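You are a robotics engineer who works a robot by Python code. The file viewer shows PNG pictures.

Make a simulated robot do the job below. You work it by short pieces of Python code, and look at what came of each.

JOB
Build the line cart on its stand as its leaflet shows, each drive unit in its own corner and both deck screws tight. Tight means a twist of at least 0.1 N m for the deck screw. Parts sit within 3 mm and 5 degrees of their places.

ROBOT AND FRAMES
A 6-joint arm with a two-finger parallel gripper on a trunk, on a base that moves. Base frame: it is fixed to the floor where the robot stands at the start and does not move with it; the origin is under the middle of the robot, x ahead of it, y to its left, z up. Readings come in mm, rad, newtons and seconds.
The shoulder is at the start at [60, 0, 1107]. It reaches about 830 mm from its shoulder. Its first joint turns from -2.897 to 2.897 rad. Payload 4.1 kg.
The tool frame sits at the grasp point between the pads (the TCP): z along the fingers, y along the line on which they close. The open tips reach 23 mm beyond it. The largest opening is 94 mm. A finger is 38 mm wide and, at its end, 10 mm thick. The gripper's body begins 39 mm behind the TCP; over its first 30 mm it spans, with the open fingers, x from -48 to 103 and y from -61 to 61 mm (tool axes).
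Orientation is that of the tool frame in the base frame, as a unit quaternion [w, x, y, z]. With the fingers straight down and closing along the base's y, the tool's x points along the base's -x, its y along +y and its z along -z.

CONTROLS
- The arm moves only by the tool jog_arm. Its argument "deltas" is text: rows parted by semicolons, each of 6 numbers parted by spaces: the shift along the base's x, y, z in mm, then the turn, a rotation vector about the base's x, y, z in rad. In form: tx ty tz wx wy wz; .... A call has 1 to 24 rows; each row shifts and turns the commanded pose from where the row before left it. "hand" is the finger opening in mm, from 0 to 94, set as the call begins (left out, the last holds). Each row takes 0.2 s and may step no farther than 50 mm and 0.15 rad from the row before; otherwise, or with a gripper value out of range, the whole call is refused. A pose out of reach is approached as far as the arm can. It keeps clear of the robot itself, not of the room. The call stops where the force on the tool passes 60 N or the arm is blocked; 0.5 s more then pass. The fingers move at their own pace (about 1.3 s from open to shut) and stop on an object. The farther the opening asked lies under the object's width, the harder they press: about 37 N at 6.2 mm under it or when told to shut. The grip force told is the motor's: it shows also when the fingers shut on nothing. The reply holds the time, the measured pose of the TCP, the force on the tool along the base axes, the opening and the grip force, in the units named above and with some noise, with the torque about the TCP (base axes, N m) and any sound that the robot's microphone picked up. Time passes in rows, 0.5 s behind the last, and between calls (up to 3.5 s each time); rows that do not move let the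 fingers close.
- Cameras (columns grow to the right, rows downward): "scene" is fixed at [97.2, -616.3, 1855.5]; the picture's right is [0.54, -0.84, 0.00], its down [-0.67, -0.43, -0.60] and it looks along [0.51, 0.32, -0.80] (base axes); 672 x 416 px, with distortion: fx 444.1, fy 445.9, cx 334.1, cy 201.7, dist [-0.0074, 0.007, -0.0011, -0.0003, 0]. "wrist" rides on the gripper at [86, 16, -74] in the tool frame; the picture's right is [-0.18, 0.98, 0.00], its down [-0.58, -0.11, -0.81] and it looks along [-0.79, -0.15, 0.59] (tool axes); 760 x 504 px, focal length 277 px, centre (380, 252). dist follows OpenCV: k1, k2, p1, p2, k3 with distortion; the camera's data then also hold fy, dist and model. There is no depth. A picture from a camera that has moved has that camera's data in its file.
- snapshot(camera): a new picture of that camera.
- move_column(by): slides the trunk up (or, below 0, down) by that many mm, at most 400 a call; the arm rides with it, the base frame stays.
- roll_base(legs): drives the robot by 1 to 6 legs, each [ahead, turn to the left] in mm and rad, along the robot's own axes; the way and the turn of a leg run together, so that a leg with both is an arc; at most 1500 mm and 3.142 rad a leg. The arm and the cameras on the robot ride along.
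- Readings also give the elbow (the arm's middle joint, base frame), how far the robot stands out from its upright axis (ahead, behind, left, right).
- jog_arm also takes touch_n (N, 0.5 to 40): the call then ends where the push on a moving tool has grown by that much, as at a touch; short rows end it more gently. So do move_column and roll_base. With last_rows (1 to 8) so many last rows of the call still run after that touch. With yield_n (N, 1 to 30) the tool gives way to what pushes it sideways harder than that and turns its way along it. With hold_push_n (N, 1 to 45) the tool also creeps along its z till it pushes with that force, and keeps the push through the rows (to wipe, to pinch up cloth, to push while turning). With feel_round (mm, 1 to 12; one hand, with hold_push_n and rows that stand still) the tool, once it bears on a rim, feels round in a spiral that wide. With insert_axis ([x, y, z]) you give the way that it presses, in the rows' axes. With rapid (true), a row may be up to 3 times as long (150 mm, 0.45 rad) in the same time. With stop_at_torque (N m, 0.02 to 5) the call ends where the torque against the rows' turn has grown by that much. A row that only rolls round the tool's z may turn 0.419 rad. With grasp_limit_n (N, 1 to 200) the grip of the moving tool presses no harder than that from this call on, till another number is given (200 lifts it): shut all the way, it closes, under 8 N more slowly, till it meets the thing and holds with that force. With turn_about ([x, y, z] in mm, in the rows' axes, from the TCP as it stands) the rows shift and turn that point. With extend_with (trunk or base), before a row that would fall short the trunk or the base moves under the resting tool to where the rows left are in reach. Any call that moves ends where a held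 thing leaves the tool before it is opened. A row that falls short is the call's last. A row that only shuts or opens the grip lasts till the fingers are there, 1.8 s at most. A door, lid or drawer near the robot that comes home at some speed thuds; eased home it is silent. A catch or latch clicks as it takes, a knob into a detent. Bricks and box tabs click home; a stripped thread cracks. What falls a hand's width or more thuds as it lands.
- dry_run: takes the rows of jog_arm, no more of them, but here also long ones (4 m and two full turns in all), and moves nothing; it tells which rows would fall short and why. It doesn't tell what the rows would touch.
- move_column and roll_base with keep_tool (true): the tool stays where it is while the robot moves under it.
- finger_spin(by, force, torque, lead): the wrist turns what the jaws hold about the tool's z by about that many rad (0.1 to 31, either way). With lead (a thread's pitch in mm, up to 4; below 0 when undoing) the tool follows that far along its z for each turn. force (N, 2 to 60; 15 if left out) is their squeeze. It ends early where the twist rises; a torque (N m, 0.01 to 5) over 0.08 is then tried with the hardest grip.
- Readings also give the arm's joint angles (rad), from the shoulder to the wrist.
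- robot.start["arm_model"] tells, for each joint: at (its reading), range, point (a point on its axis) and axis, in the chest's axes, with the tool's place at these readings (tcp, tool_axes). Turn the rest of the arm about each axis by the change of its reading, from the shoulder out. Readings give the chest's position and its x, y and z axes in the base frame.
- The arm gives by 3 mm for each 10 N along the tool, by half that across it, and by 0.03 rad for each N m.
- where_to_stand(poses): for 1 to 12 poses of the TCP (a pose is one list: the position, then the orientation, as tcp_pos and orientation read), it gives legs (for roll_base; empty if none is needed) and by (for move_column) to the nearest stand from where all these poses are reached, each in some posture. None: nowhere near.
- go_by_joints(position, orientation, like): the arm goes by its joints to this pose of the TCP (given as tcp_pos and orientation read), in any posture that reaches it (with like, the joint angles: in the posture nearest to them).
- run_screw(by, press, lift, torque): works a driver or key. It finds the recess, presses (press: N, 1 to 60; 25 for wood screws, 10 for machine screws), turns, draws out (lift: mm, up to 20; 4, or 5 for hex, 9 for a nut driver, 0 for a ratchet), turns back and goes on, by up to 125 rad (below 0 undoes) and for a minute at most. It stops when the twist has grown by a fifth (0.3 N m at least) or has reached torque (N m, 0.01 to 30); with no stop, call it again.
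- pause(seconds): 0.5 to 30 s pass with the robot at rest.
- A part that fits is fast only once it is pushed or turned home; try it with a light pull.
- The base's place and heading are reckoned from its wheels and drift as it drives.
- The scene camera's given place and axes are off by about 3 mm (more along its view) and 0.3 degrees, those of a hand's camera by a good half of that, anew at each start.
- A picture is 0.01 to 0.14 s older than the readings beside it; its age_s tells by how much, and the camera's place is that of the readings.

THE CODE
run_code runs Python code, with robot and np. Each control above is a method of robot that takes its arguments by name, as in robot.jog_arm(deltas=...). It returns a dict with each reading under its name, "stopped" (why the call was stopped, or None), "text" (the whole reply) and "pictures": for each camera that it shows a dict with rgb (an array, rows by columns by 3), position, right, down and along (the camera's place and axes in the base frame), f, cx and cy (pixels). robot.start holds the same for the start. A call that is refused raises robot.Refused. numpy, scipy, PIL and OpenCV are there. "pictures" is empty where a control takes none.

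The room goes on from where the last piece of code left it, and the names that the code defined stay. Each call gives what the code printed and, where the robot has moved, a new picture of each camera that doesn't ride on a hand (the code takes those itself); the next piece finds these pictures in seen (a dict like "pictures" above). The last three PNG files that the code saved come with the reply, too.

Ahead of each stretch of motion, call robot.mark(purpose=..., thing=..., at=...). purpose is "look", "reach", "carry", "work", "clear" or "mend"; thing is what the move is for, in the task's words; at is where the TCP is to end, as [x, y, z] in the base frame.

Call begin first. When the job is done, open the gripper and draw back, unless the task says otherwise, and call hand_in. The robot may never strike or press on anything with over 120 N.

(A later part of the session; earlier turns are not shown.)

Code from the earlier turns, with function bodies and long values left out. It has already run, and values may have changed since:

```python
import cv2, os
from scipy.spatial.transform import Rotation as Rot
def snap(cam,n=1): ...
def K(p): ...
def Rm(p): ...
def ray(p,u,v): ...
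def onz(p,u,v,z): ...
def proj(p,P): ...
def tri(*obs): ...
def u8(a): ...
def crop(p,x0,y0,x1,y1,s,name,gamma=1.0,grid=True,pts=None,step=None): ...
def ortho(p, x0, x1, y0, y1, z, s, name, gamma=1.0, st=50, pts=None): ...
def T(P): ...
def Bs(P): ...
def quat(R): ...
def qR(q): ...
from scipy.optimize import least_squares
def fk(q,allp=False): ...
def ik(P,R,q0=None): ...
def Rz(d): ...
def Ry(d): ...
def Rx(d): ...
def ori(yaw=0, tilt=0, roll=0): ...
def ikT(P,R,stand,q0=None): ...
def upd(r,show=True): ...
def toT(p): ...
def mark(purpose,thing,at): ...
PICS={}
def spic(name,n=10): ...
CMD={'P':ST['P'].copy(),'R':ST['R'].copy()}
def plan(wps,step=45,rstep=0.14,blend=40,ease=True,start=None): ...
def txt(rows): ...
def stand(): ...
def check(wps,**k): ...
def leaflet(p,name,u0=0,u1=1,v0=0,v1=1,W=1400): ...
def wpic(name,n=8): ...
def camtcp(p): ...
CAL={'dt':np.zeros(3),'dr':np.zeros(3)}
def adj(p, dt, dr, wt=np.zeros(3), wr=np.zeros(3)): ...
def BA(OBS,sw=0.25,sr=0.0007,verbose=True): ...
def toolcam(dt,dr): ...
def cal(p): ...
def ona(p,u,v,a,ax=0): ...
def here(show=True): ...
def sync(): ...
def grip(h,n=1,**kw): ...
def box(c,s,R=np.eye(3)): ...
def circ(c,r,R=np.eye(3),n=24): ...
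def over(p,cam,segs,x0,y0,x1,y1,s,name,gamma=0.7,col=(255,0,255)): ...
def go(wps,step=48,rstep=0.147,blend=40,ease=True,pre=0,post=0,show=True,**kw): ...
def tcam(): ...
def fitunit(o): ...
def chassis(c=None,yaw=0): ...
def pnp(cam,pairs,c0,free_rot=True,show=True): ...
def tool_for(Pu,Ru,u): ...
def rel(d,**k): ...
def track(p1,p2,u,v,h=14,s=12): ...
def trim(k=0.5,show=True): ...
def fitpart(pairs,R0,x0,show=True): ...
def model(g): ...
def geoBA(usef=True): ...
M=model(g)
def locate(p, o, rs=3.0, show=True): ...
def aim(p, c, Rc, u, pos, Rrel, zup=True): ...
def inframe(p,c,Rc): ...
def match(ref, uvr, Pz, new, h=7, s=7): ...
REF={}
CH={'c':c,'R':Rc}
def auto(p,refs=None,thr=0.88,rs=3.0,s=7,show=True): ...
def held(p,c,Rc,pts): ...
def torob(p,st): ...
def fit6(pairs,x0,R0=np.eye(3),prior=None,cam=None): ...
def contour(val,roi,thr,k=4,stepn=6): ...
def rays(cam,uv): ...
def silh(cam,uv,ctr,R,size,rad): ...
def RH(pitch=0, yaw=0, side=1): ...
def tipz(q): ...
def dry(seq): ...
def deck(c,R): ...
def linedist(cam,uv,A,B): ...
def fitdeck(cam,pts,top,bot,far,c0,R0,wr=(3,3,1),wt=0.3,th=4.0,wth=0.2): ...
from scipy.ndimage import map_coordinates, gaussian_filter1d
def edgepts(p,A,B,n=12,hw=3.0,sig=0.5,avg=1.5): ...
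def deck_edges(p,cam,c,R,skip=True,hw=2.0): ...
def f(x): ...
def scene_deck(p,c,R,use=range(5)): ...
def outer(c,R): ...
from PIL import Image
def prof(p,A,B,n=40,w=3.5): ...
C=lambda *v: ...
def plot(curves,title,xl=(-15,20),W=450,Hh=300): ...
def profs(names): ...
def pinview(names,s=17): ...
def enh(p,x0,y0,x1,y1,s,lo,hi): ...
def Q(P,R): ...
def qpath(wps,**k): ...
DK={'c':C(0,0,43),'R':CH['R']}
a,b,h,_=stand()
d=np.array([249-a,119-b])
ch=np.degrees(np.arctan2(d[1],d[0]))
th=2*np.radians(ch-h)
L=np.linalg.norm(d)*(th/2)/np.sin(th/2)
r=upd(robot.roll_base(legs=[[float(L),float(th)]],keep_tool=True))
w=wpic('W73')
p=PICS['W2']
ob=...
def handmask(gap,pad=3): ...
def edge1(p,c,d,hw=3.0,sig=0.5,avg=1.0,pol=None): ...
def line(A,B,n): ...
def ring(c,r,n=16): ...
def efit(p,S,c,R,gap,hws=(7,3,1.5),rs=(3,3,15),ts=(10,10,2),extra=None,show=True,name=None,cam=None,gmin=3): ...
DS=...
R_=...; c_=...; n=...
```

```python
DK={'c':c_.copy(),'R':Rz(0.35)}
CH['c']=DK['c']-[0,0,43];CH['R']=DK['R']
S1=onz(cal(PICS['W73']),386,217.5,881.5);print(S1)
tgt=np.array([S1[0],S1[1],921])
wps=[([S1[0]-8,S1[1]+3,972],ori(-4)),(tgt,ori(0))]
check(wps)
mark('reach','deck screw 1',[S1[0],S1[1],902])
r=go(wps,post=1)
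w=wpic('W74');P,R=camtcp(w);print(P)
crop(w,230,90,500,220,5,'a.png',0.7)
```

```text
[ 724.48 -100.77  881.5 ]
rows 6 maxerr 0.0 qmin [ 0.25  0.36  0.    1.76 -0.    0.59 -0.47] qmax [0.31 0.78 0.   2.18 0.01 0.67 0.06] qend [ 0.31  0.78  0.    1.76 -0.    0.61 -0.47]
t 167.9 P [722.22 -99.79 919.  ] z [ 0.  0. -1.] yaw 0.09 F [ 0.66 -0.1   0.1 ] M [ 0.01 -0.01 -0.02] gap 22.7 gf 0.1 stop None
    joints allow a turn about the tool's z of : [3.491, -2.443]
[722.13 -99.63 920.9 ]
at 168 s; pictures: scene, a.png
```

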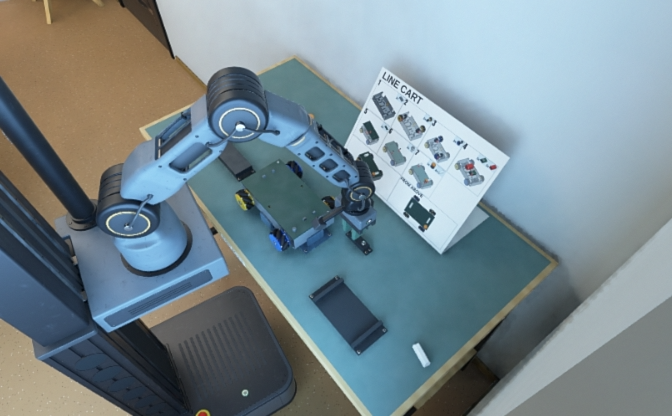

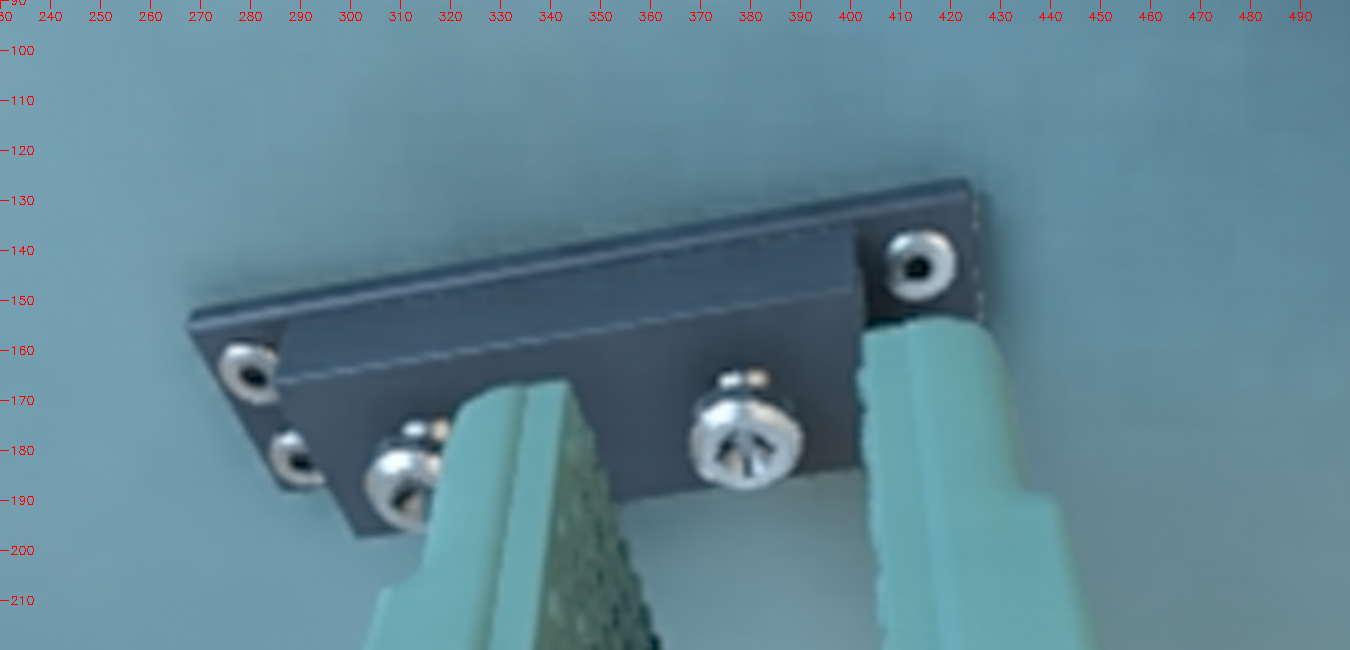

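```python
w=PICS['W74'];cam=cal(w)
for z in(872.5,873.5,874.5):
    X=[onz(cam,*uv,z) for uv in[(401,146.4),(284.5,166.2),(301.5,197.6),(400,183.2)]];print(z,np.round(X,1).tolist(),np.linalg.norm(X[0]-X[1]).round(2))
for z in(860,861,862):
    X=[onz(cam,*uv,z) for uv in[(423.5,125.3),(268.8,152)]];print(z,np.round(X,1).tolist(),np.linalg.norm(X[0]-X[1]).round(2))
crop(w,360,155,400,195,24,'a.png',0.8)
def HS(L=60,W=22): return line([-W/2,-L/2+2,0],[-W/2,L/2-2,0],20)+line([W/2,-L/2+2,0],[W/2,L/2-2,0],30)+line([-W/2+1,-L/2,0],[W/2-1,-L/2,0],12)+line([-W/2+1,L/2,0],[W/2-1,L/2,0],12)
for W_ in(20,21,22):
    hc,hR=efit(w,HS(60,W_),np.array([727.5,-119,873.5]),Rz(0),22.7,hws=(4,2,1.2),ts=(10,10,5))
over(w,cam,box(hc-[0,0,5],[22,60,10],hR)+circ(hc+hR@[0,17,0],3)+circ(hc+hR@[0,17,8],6)+circ(hc+hR@[0,-17,8],6),260,115,440,205,7.5,'b.png')
```

```text
872.5 [[716.4, -88.6, 872.5], [716.8, -149.9, 872.5], [739.1, -150.1, 872.5], [739.0, -91.9, 872.5]] 61.31
873.5 [[715.7, -88.5, 873.5], [716.1, -149.3, 873.5], [738.2, -149.5, 873.5], [738.2, -91.8, 873.5]] 60.81
874.5 [[715.1, -88.5, 874.5], [715.4, -148.8, 874.5], [737.4, -149.0, 874.5], [737.3, -91.7, 874.5]] 60.3
860 [[714.8, -76.3, 860.0], [714.8, -160.8, 860.0]] 84.47
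861 [[714.2, -76.4, 861.0], [714.2, -160.2, 861.0]] 83.84
862 [[713.7, -76.5, 862.0], [713.6, -159.7, 862.0]] 83.21
fit [ 720.32 -114.56  883.1 ] rot mrad [ 0.14 -0.34  0.02] n 45 med 0.09 out 3
fit [ 724.48 -117.5   877.65] rot mrad [ 0.19 -0.08 -1.61] n 46 med 0.08 out 2
fit [ 728.49 -120.37  872.35] rot mrad [ 0.2   0.12 -1.65] n 47 med 0.11 out 2
at 168 s; pictures: a.png, b.png
```

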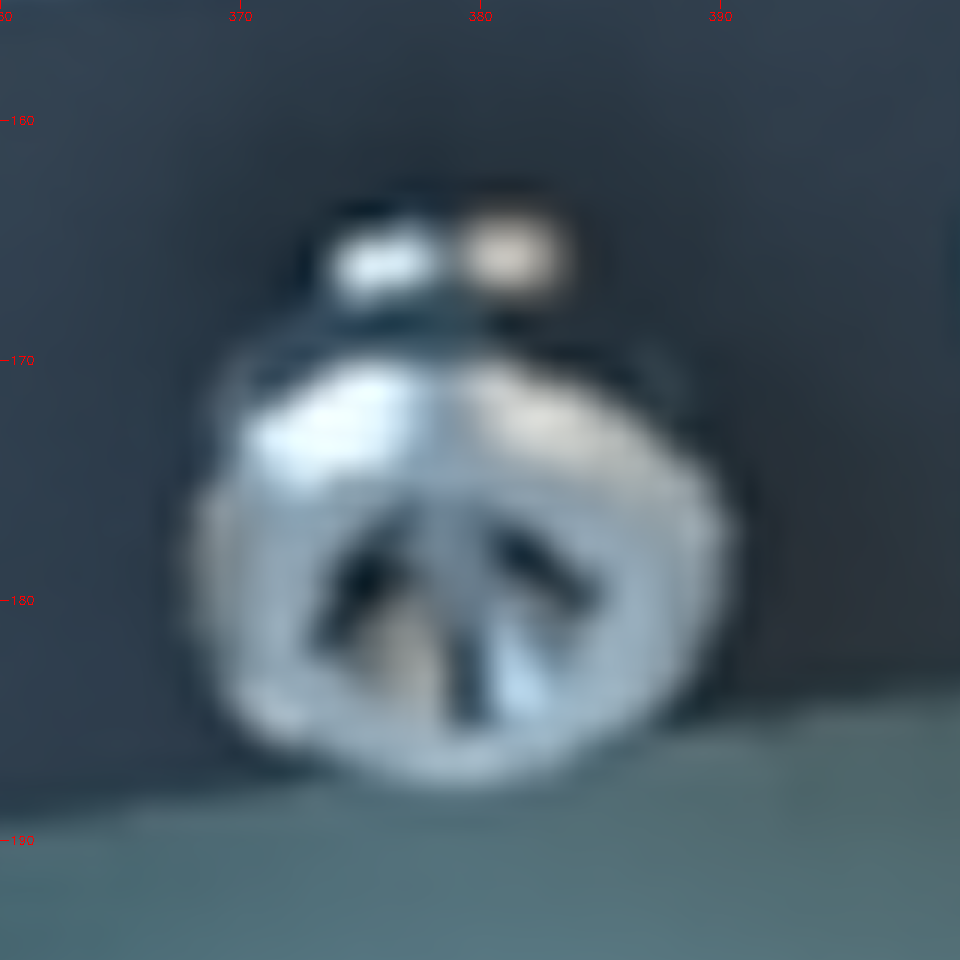

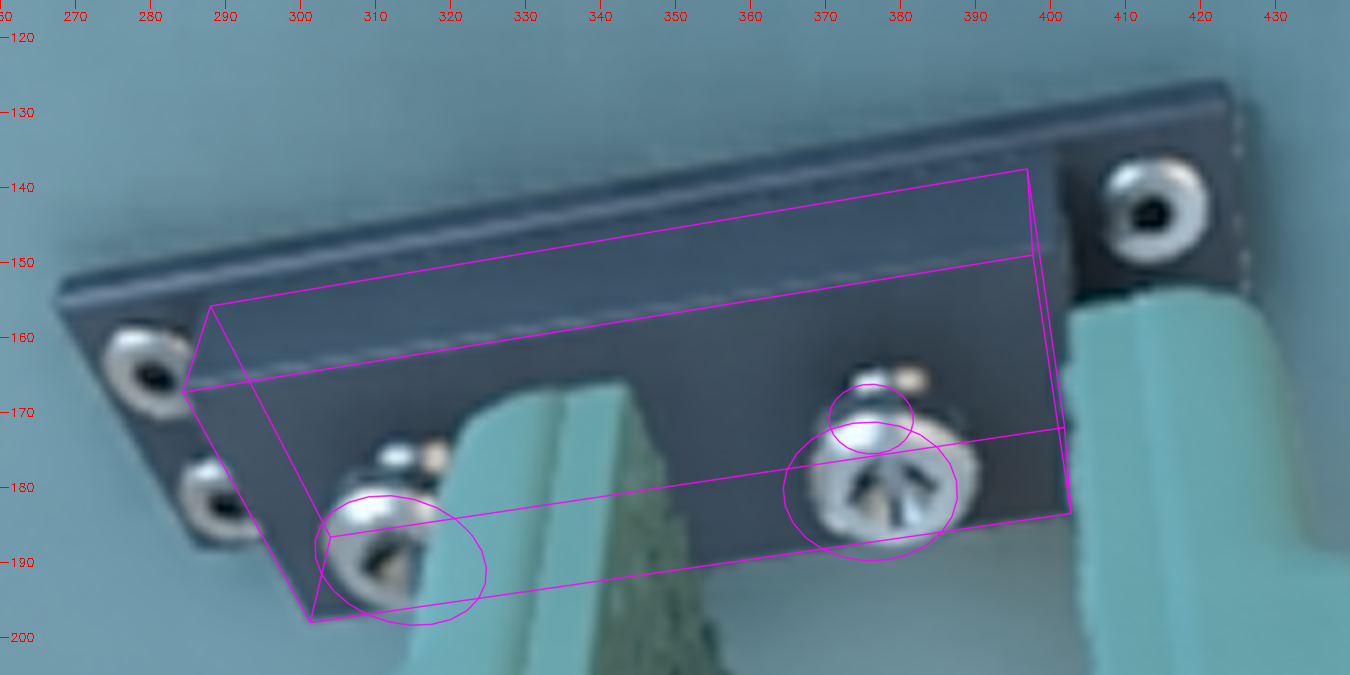

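```python
def pfit(p,pairs,c,R,rs=(3,3,15),ts=(10,10,1.5),sd=0.4,show=True,cam=None):
    cam=cam or cal(p);X=np.array([a for a,b in pairs],float);U=np.array([b for a,b in pairs],float)
    def pose(x): return c+x[:3],Rot.from_rotvec(x[3:]/1000).as_matrix()@R
    def f(x):
        cc,RR=pose(x);return np.r_[((proj(cam,X@RR.T+cc)-U)/sd).ravel(),x[3:]/rs,x[:3]/ts]
    s_=least_squares(f,np.zeros(6));cc,RR=pose(s_.x)
    if show: print('pfit',cc,1000*Rot.from_matrix(RR).as_rotvec(),np.round(s_.fun[:-6]*sd,1))
    return cc,RR
hc,hR=pfit(w,[([-11,30,0],(401,146.4)),([-11,-30,0],(284.5,166.2)),([11,-30,0],(301.5,197.6))],np.array([726.5,-119,874.3]),Rz(0))
for nm,uv,off in(('top',(379,180.7),0),('near under rim',(378.5,167.3),-5.8),('near shoulder',(378.5,170),-5.8),('shank foot',(378,163.7),-3)):
    print(nm,ona(cam,*uv,hc[0]+off,0)-hc)
def screw(c,R=np.eye(3),r=5.8,L=6):  # c = centre of the head's underside
    return circ(c,r,R)+circ(c+R@[0,0,2.3],r,R)+circ(c+R@[0,0,4.3],4.2,R)+circ(c+R@[0,0,-L],3,R)
over(w,cam,box(hc-[0,0,5.5],[22,60,11],hR)+screw(hc+hR@[0,17.2,5],L=5)+screw(hc+hR@[0,-17.2,5],L=5),280,130,410,205,10,'b.png')
```

```text
pfit [ 725.79 -118.48  875.13] [-0.65 -0.09  2.67] [-0.1  0.1 -0.2 -0.2  0.3 -0. ]
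top [ 0.   17.21  8.88]
near under rim [-5.8  18.05  6.03]
near shoulder [-5.8  18.05  8.1 ]
shank foot [-3.   17.25 -0.74]
at 168 s; pictures: b.png
```

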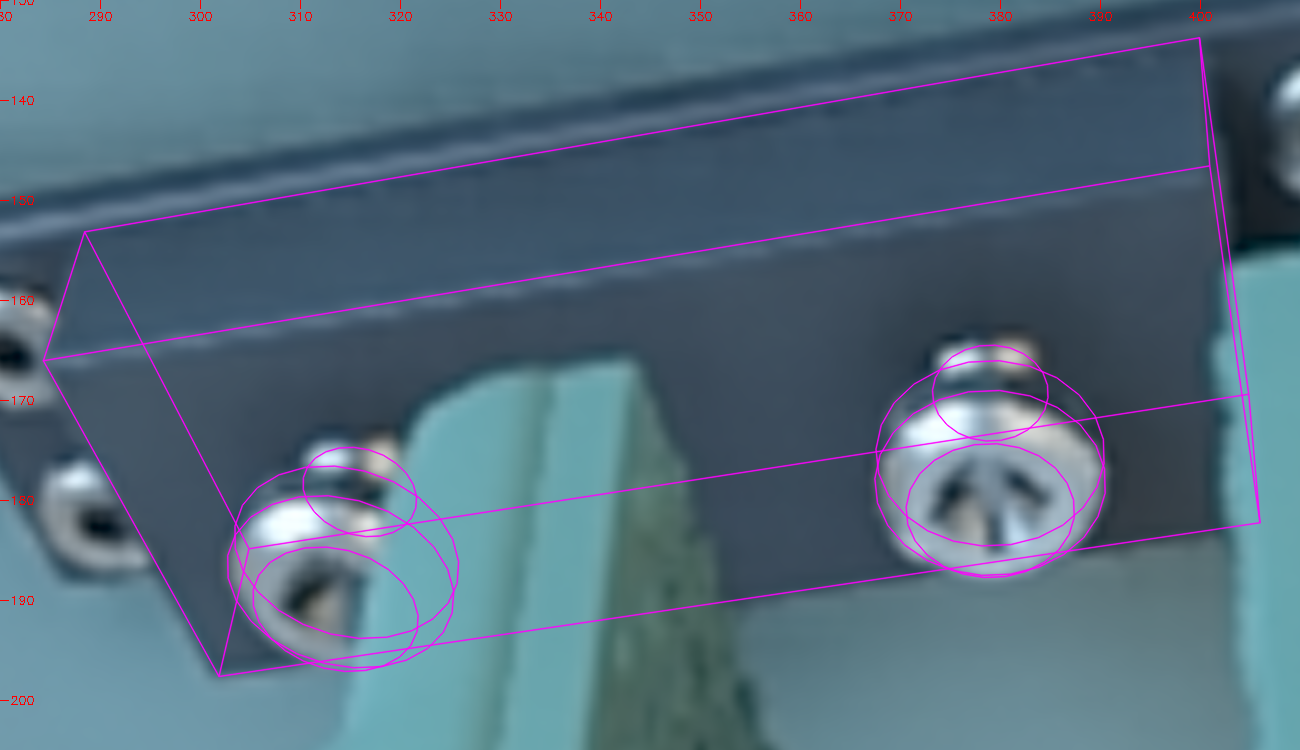

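```python
w2=wpic('W75');print(track(PICS['W74'],w2,414,143,h=9),camtcp(w2)[0])
P,R=camtcp(PICS['W74'])
tg=hc+hR@[0,17.2,5+21.5]
d=tg-P;print(d)
mark('reach','deck screw 1',CMD['P']+d)
r=go([(CMD['P']+d*[1,1,0.5],None),(CMD['P']+d,None)],step=11,blend=3,ease=False,post=1)
w=wpic('W76');P,R=camtcp(w);print(P)
over(w,cal(w),box(hc-[0,0,5.5],[22,60,11],hR)+screw(hc+hR@[0,17.2,5],L=5),255,130,455,230,6.8,'b.png')
crop(w,255,130,455,230,6.8,'a.png',0.7)
```

```text
(array([0., 0.]), 1.0) [722.13 -99.63 920.9 ]
[  3.61  -1.64 -19.28]
t 168.9 P [ 725.97 -102.24  900.4 ] z [ 0.  0. -1.] yaw -0.04 F [-0.6  -0.09  0.3 ] M [ 0.03 -0.    0.01] gap 22.7 gf 0.1 stop None
    joints allow a turn about the tool's z of : [3.491, -2.443]
[ 725.69 -101.42  900.89]
at 169 s; pictures: scene, b.png, a.png
```

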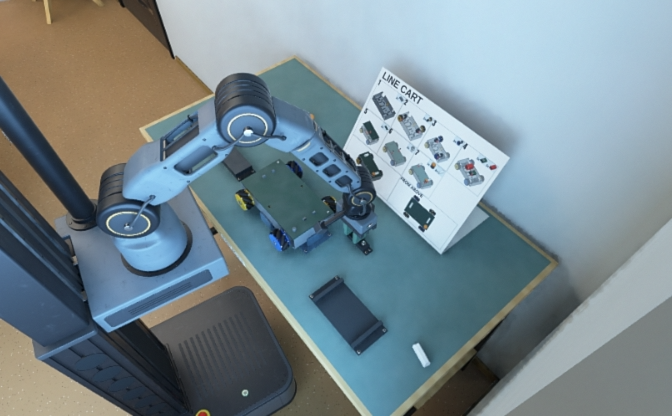

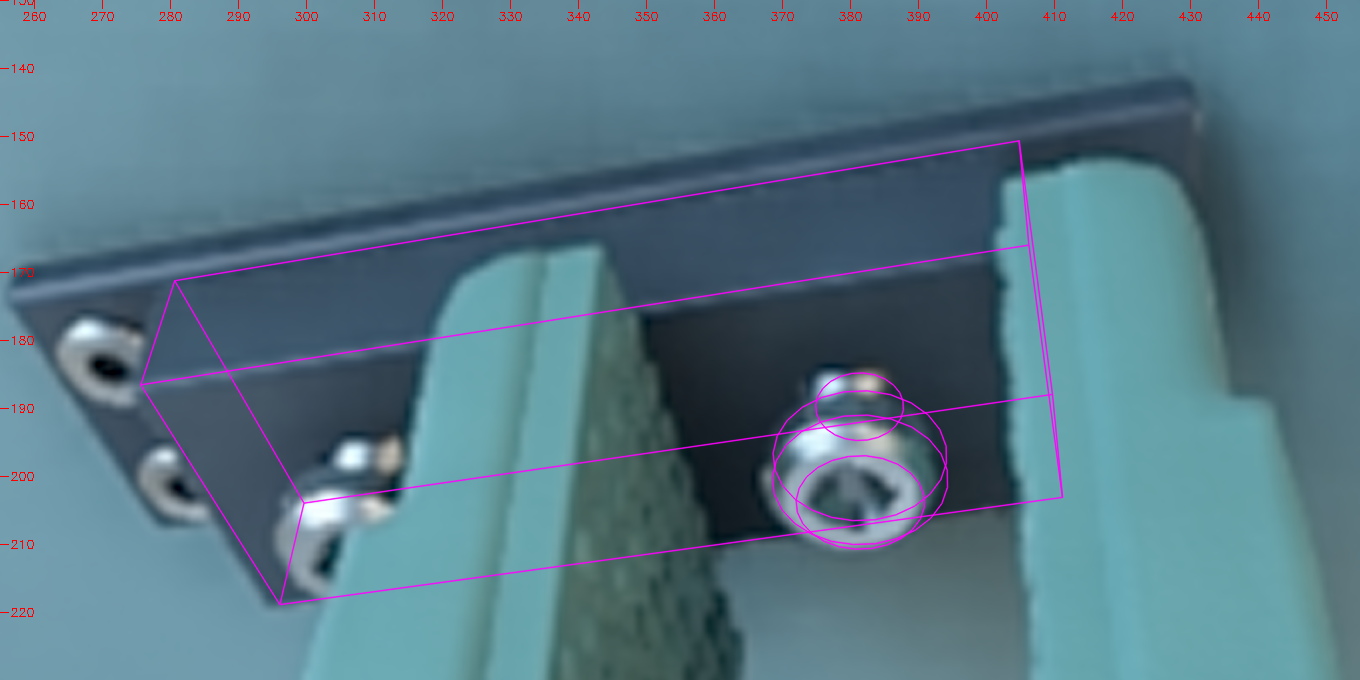

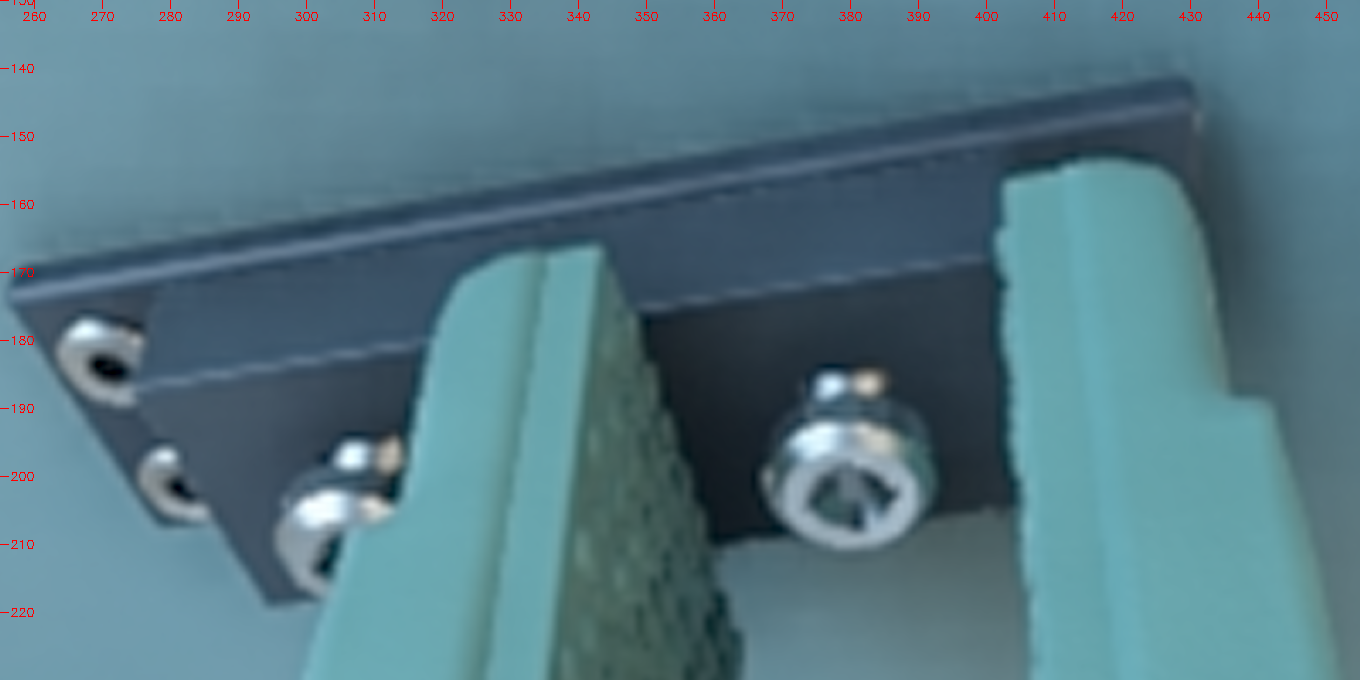

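```python
mark('reach','deck screw 1',CMD['P'])
r=go([(CMD['P']+[0,-0.4,0],None)],ease=False,post=4,hand=0,grasp_limit_n=20)
w=wpic('W77');P,R=camtcp(w);print(P)
crop(w,255,130,455,230,6.8,'a.png',0.7)
if 7<r['finger_gap']<13:
    mark('carry','deck screw 1',CMD['P']+[0,0,24])
    r=rel([0,0,24],step=12,ease=False,touch_n=10)
    w=wpic('W78');P,R=camtcp(w);print(P)
    crop(w,330,130,430,230,10,'b.png',0.7)
```

```text
t 170.8 P [ 724.64 -103.    900.5 ] z [ 0.  0. -1.] yaw -0.04 F [ 0.6  -0.22  0.4 ] M [-0.04  0.01 -0.02] gap 9.8 gf 17.8 stop None
    mean force : [-0.4, -0.11, -0.05]
    joints allow a turn about the tool's z of : [3.491, -2.443]
[ 724.88 -102.44  899.85]
t 172.2 P [ 726.29 -102.56  924.5 ] z [ 0.  0. -1.] yaw -0.04 F [-0.6  -0.09 -0.3 ] M [ 0.   -0.01 -0.04] gap 9.8 gf 18.1 stop None
    joints allow a turn about the tool's z of : [3.491, -2.443]
[ 725.35 -105.02  925.7 ]
at 172 s; pictures: scene, a.png, b.png
```

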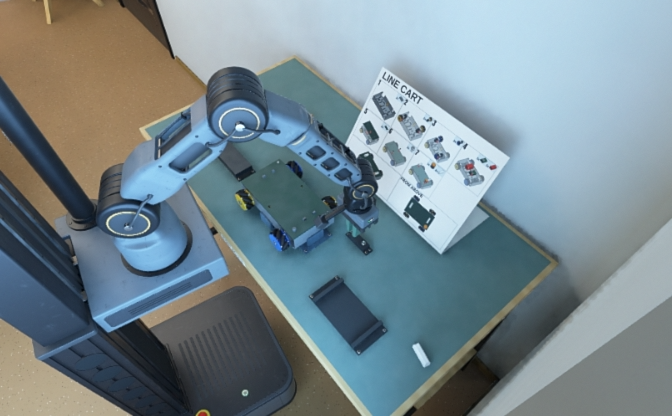

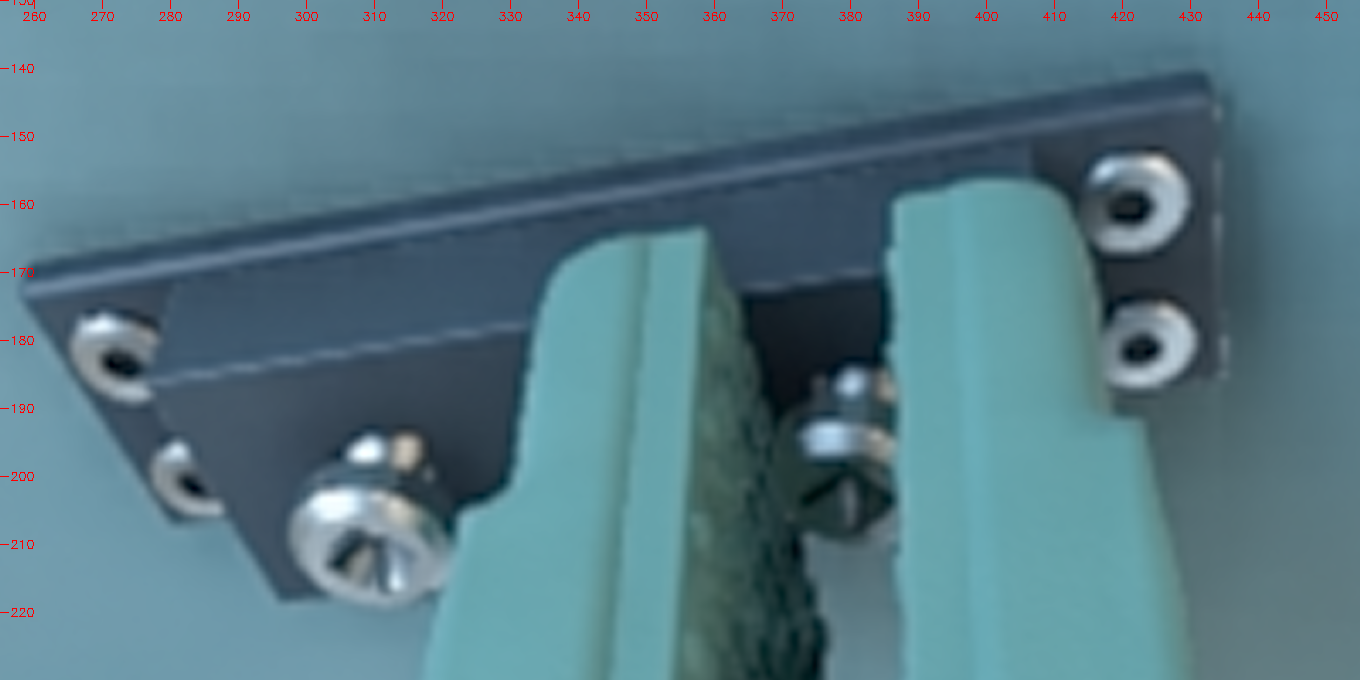

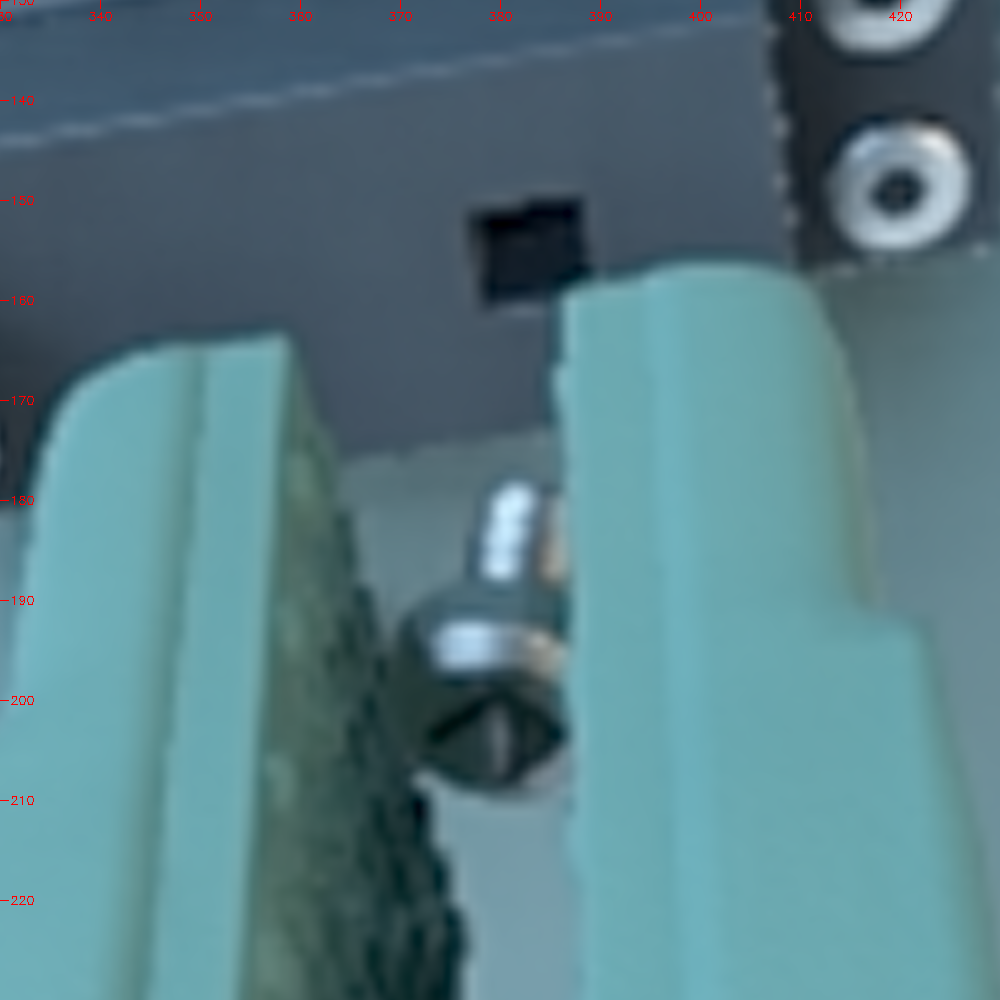

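```python
tc=tcam();w=wpic('W79',30)
def screwT(c,Rs,L=12,r=5.6,rs=2.5):
    Rr=Rs@Rx(180)
    return circ(c,r,Rr)+circ(c+Rr@[0,0,2.3],r,Rr)+circ(c+Rr@[0,0,4.0],4.2,Rr)+circ(c+Rr@[0,0,-L],rs,Rr)+[(c+Rr@[0.2*sg*rs,sg*rs,0],c+Rr@[0.2*sg*rs,sg*rs,-L]) for sg in(-1,1)]
print(onz(tc,379.6,202.6,16.8),onz(tc,380,203.2,16.8))
ims=[]
for nm,c_,t_,L_ in(('W76',[0,-0.45,20.8],0,5),('W79',[0.3,-0.1,20.8],-7,12),('W79',None,0,0)):
    over(PICS[nm],tc,screwT(np.array(c_),Rx(t_),L_) if c_ else [],364,170,396,216,14,'a.png',0.6);ims.append(np.array(Image.open('a.png')))
Image.fromarray(np.hstack(ims)).save('a.png')
g=w['rgb'].mean(2)
print(np.round(g[175:192,375:388]).astype(int))
print([onz(cal(w),*uv,875) for uv in[(377,151.2),(388,149.5),(378.2,160.5)]])
```

```text
[ 0.68 -0.59 16.8 ] [ 0.29 -0.49 16.8 ]
[[ 69  67  66  69  70  72  73  73  75  78  78  87 121]
 [ 69  68  68  70  71  71  72  73  75  76  78  84 114]
 [ 71  71  71  71  70  69  69  71  74  77  78  84 116]
 [ 71  70  71  71  67  70  89  90  79  73  72  84 123]
 [ 72  72  72  69  71 107 159 163 118  70  61  83 121]
 [ 76  77  76  69  99 173 208 208 148  86  84 111 119]
 [ 80  80  78  70 113 203 216 192 127  79  92 124 124]
 [ 83  83  77  72 120 195 203 155  96  73  95 124 122]
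 [ 85  84  74  81 143 202 208 162  95  69  92 120 119]
 [ 86  84  63  85 162 201 193 140  80  65  92 125 121]
 [ 88  85  59  80 149 191 165 108  65  67 101 127 120]
 [ 91  87  57  90 166 199 172 109  62  66 103 127 117]
 [ 90  81  54  89 162 199 161  97  59  69 107 116 108]
 [ 81  73  60  70  93 112  99  73  56  55  73  83  94]
 [ 68  67  67  67  65  65  68  64  55  52  52  60  91]
 [ 64  65  67  68  68  68  68  65  56  53  50  49  81]
 [ 62  62  62  63  65  66  66  63  54  52  50  46  79]]
[array([ 721.6 , -106.28,  875.  ]), array([ 721.67, -100.64,  875.  ]), array([ 727.13, -106.71,  875.  ])]
at 172 s; pictures: a.png
```

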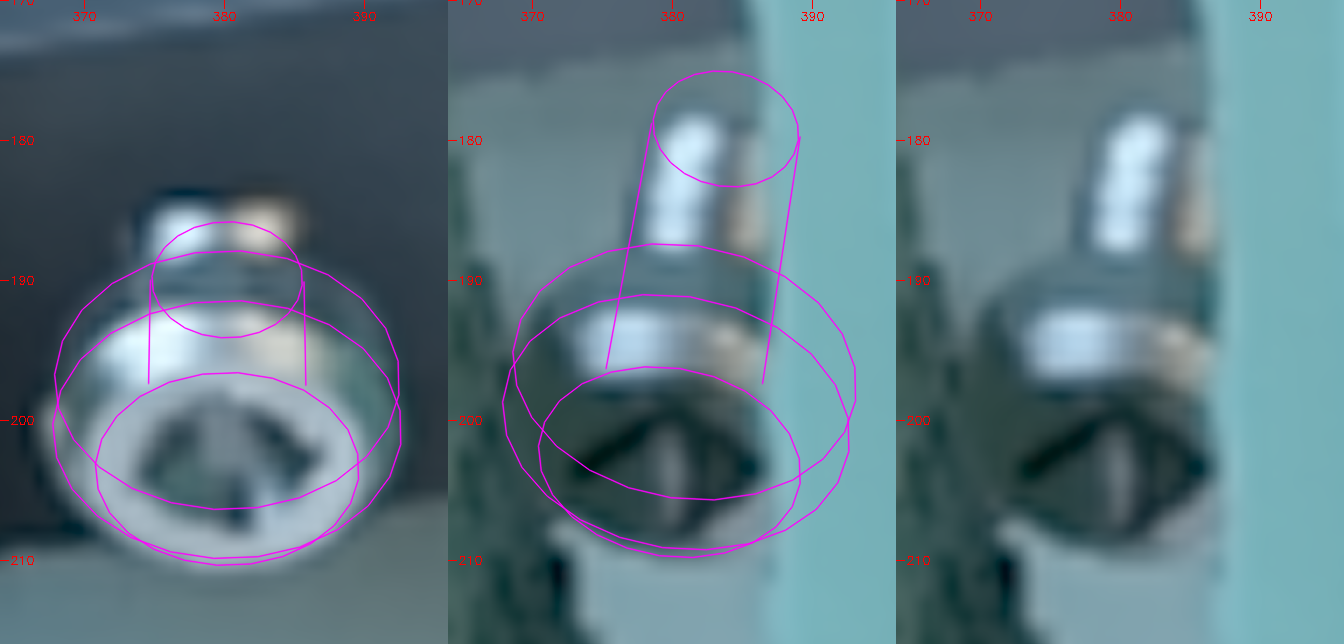

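```python
ut=np.array([0.3,1.1,30.7]);Ri=ori(0)@Rx(7)
D=lambda *v:DK['c']+DK['R']@np.array(v,float)
tg=D(52.7,0,5)-Ri@ut
wps=[(CMD['P']+[0,5,55],None),(tg+[0,-15,14],Ri),(tg,Ri)]
check(wps)
mark('carry','deck screw 1',D(52.7,0,-5)-Ri@ut)
r=go(wps,post=1)
w=wpic('W80',16);P,R=camtcp(w);print(P,CMD['P'])
c_,R_=efit(w,DS,DK['c'],DK['R'],9.8)
print('tip in deck',R_.T@(P+R@ut-c_))
over(w,cal(w),deck(c_,R_),0,0,760,300,1.8,'a.png')
crop(w,345,150,415,220,13,'b.png',0.6)
```

```text
rows 7 maxerr 0.0 qmin [-0.15  0.48  0.    1.75 -0.24  0.55 -0.46] qmax [ 0.31  0.73  0.    2.1  -0.    0.7   0.19] qend [-0.15  0.51  0.    2.1  -0.24  0.55  0.19]
t 174.1 P [693.69  84.18 966.1 ] z [ 0.   -0.12 -0.99] yaw -0.2 F [ 0.69 -0.19 -0.3 ] M [-0.01  0.01 -0.01] gap 9.8 gf 18.4 stop None
    joints allow a turn about the tool's z of : [2.793, -3.142]
[693.59  84.69 964.02] [694.28  83.91 965.05]
fit [641.11  81.29 928.11] rot mrad [-1.53  0.14  3.51] n 62 med 0.15 out 2
tip in deck [52.17  0.45  5.32]
at 174 s; pictures: scene, a.png, b.png
```

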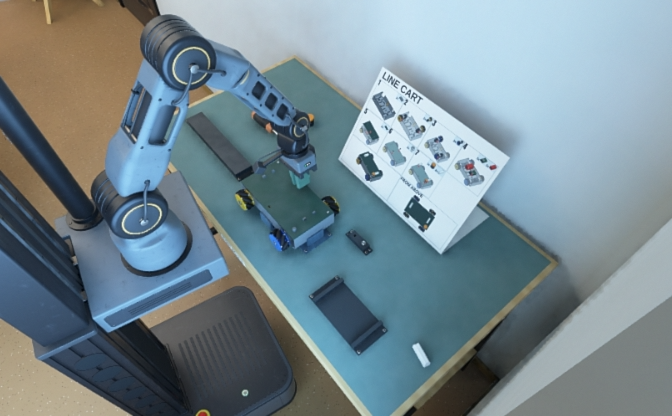

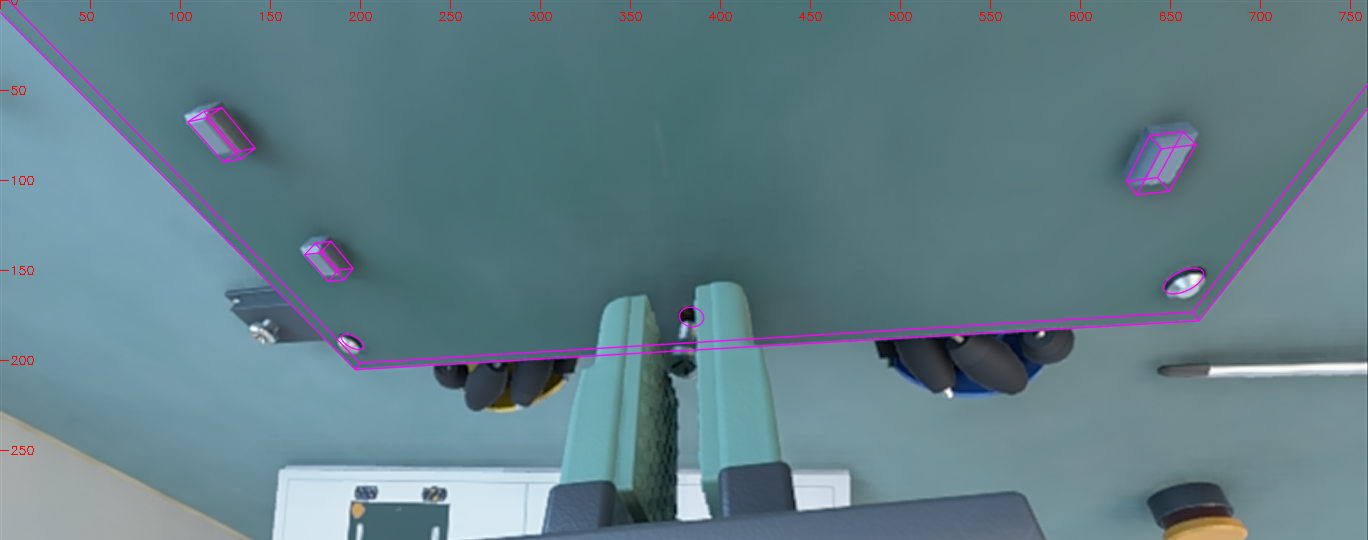

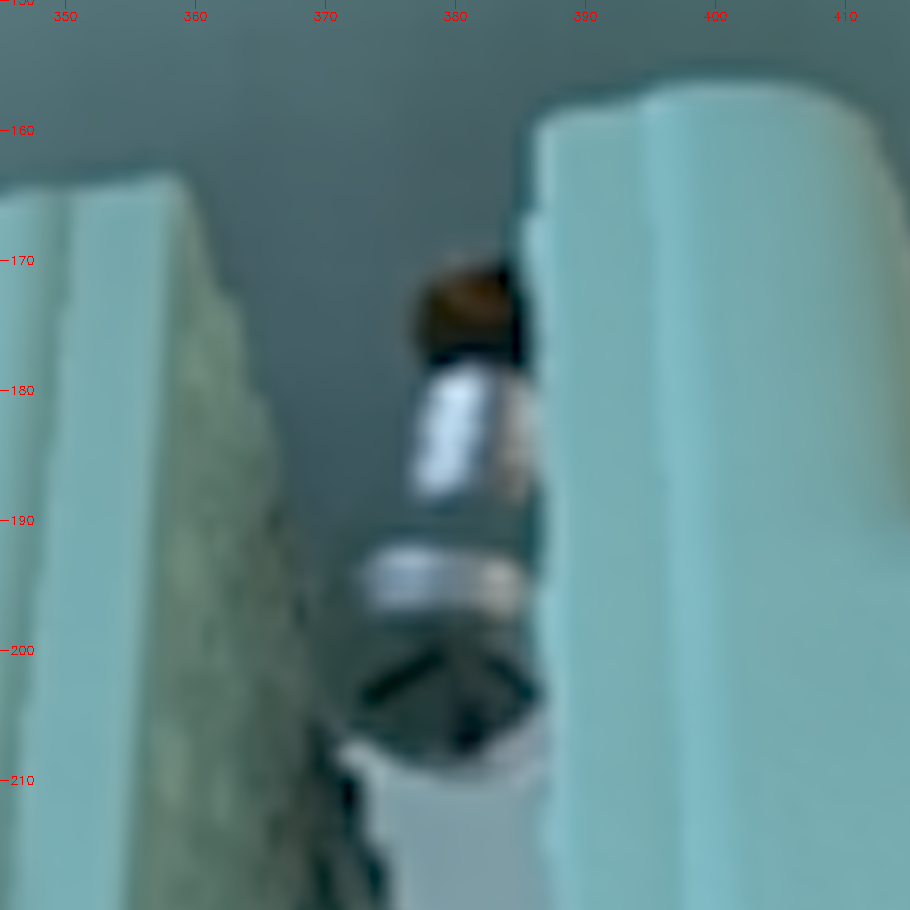

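```python
cam=cal(w);Dd=lambda *v:c_+R_@np.array(v,float)
sc=[(P+R@a,P+R@b) for a,b in screwT(np.array([0.3,-0.1,20.8]),Rx(-7),10)]
over(w,cam,circ(Dd(52.7,0,0),3.4)+circ(Dd(52.7,0,-5),2.6)+sc,364,162,400,212,14,'a.png',0.5);i1=np.array(Image.open('a.png'))
crop(w,364,162,400,212,14,'a.png',0.4);i2=np.array(Image.open('a.png'))
Image.fromarray(np.hstack([i1,i2])).save('a.png')
ims=[]
for y,hw in((110.8,18),(-110.8,12)):
    q=proj(cam,Dd(52.7,y,0)).round()
    over(w,cam,circ(Dd(52.7,y,0),3.4)+circ(Dd(52.7,y,2.5),1.5),q[0]-hw,q[1]-hw,q[0]+hw,q[1]+hw,288/hw,'b.png',0.8);ims.append(np.array(Image.open('b.png')))
Image.fromarray(np.hstack(ims)).save('b.png')
cand=[]
for k in ['W48','W49','W52','W56','W57','W58','W60','W36','W37','W66']:
    p=PICS[k];cm=cal(p)
    for x in(-52.7,52.7):
        X=np.array([638.9+x,85.4,924.4]);d=(X-cm['position'])@cm['along'];q=proj(cm,X)
        if d>20 and 25<q[0]<735 and 25<q[1]<270: cand.append((d,k,q))
cand.sort(key=lambda t:t[0])
ims=[crop(PICS[k],round(q[0])-24,round(q[1])-24,round(q[0])+24,round(q[1])+24,7,'c.png',0.6) for d,k,q in cand[:8]]
Image.fromarray(np.vstack([np.hstack(ims[:4]),np.hstack(ims[4:])])).save('c.png')
```

```text
at 174 s; pictures: a.png, b.png, c.png
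```

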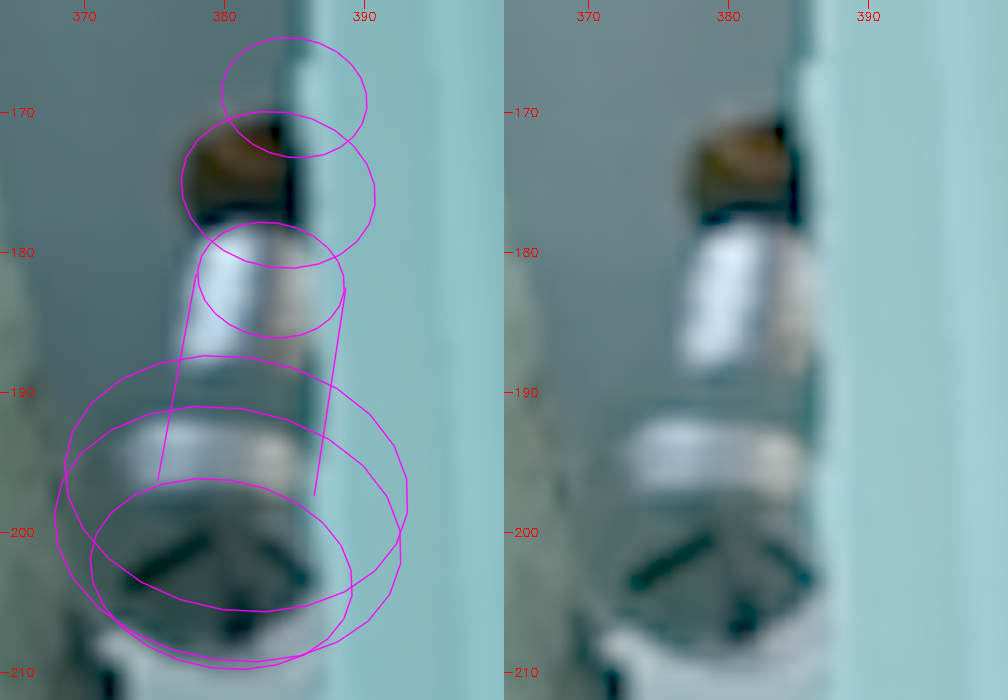

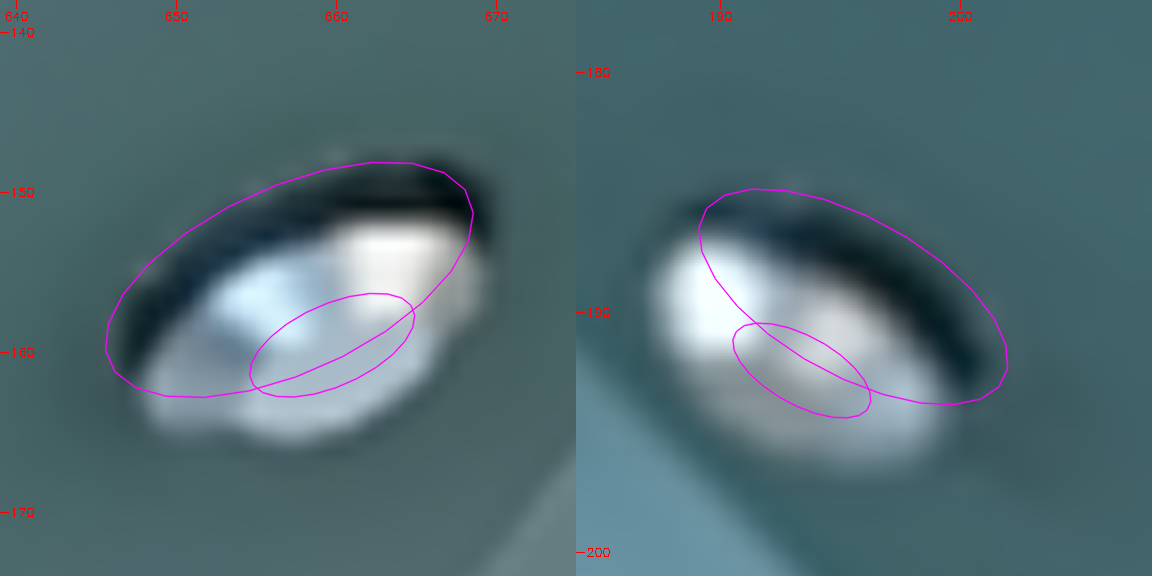

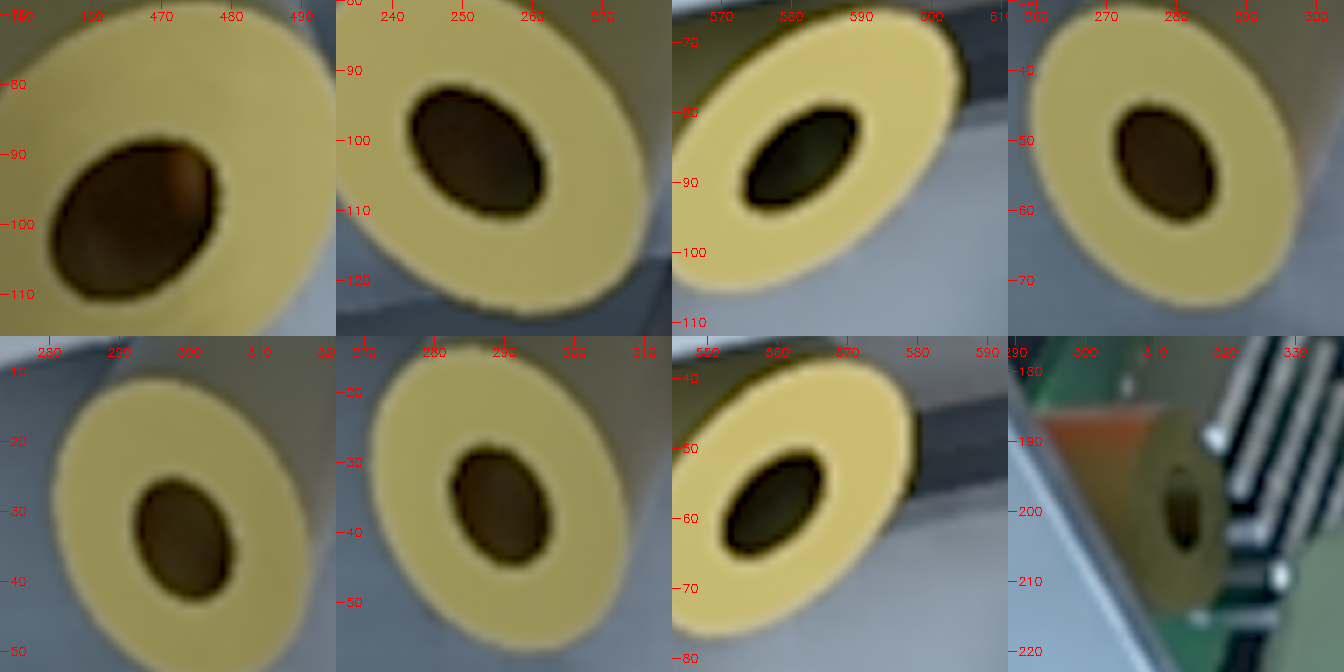

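```python
P0=CMD['P'].copy()
mark('carry','deck screw 1',P0+[0.7,-0.45,-11.3])
r=go([(P0+[0.7,-0.45,-3],None),(P0+[0.7,-0.45,-11.3],None)],step=1.9,blend=0,ease=False,touch_n=4,post=2)
def look(nm,gap=9.8,pts=None,sc=None,hole=52.7):
    global w,P,R,c_,R_
    w=wpic(nm,16);P,R=camtcp(w)
    c_,R_=efit(w,DS,DK['c'],DK['R'],gap)
    print('TCP in deck',R_.T@(P-c_),*[f'{k} {R_.T@(P+R@np.array(v)-c_)}' for k,v in (pts or {}).items()])
    S=circ(c_+R_@[hole,0,0],3.4)+[(P+R@a,P+R@b) for a,b in (sc or [])]
    over(w,cal(w),S,355,160,405,220,12,'a.png',0.5);i1=np.array(Image.open('a.png'))
    i2=crop(w,355,160,405,220,12,'a.png',0.5);Image.fromarray(np.hstack([i1,i2])).save('a.png')
look('W81',pts={'tip':ut},sc=screwT(np.array([0.3,-0.1,20.8]),Rx(-7),10))
```

```text
t 176.3 P [694.14  84.11 953.3 ] z [-0.   -0.12 -0.99] yaw -0.06 F [-0.67 -1.48  0.9 ] M [-0.01 -0.01  0.  ] gap 9.8 gf 18.9 stop stopped in row 9: the force on the tool changed by as much as was asked; the commanded pose now lies on the row's line, as far along as the tool got
    mean force : [-0.03, -0.45, 1.46]
    joints allow a turn about the tool's z of : [2.793, -3.142]
    stopped in row 9 : the force on the tool changed by as much as was asked; the commanded pose now lies on the row's line, as far along as the tool got
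fit [639.72  81.48 929.15] rot mrad [-2.38 -0.47  4.61] n 57 med 0.25 out 6
TCP in deck [53.17  1.7  25.36] tip [52.87 -0.93 -5.24]
at 176 s; pictures: scene, a.png
```

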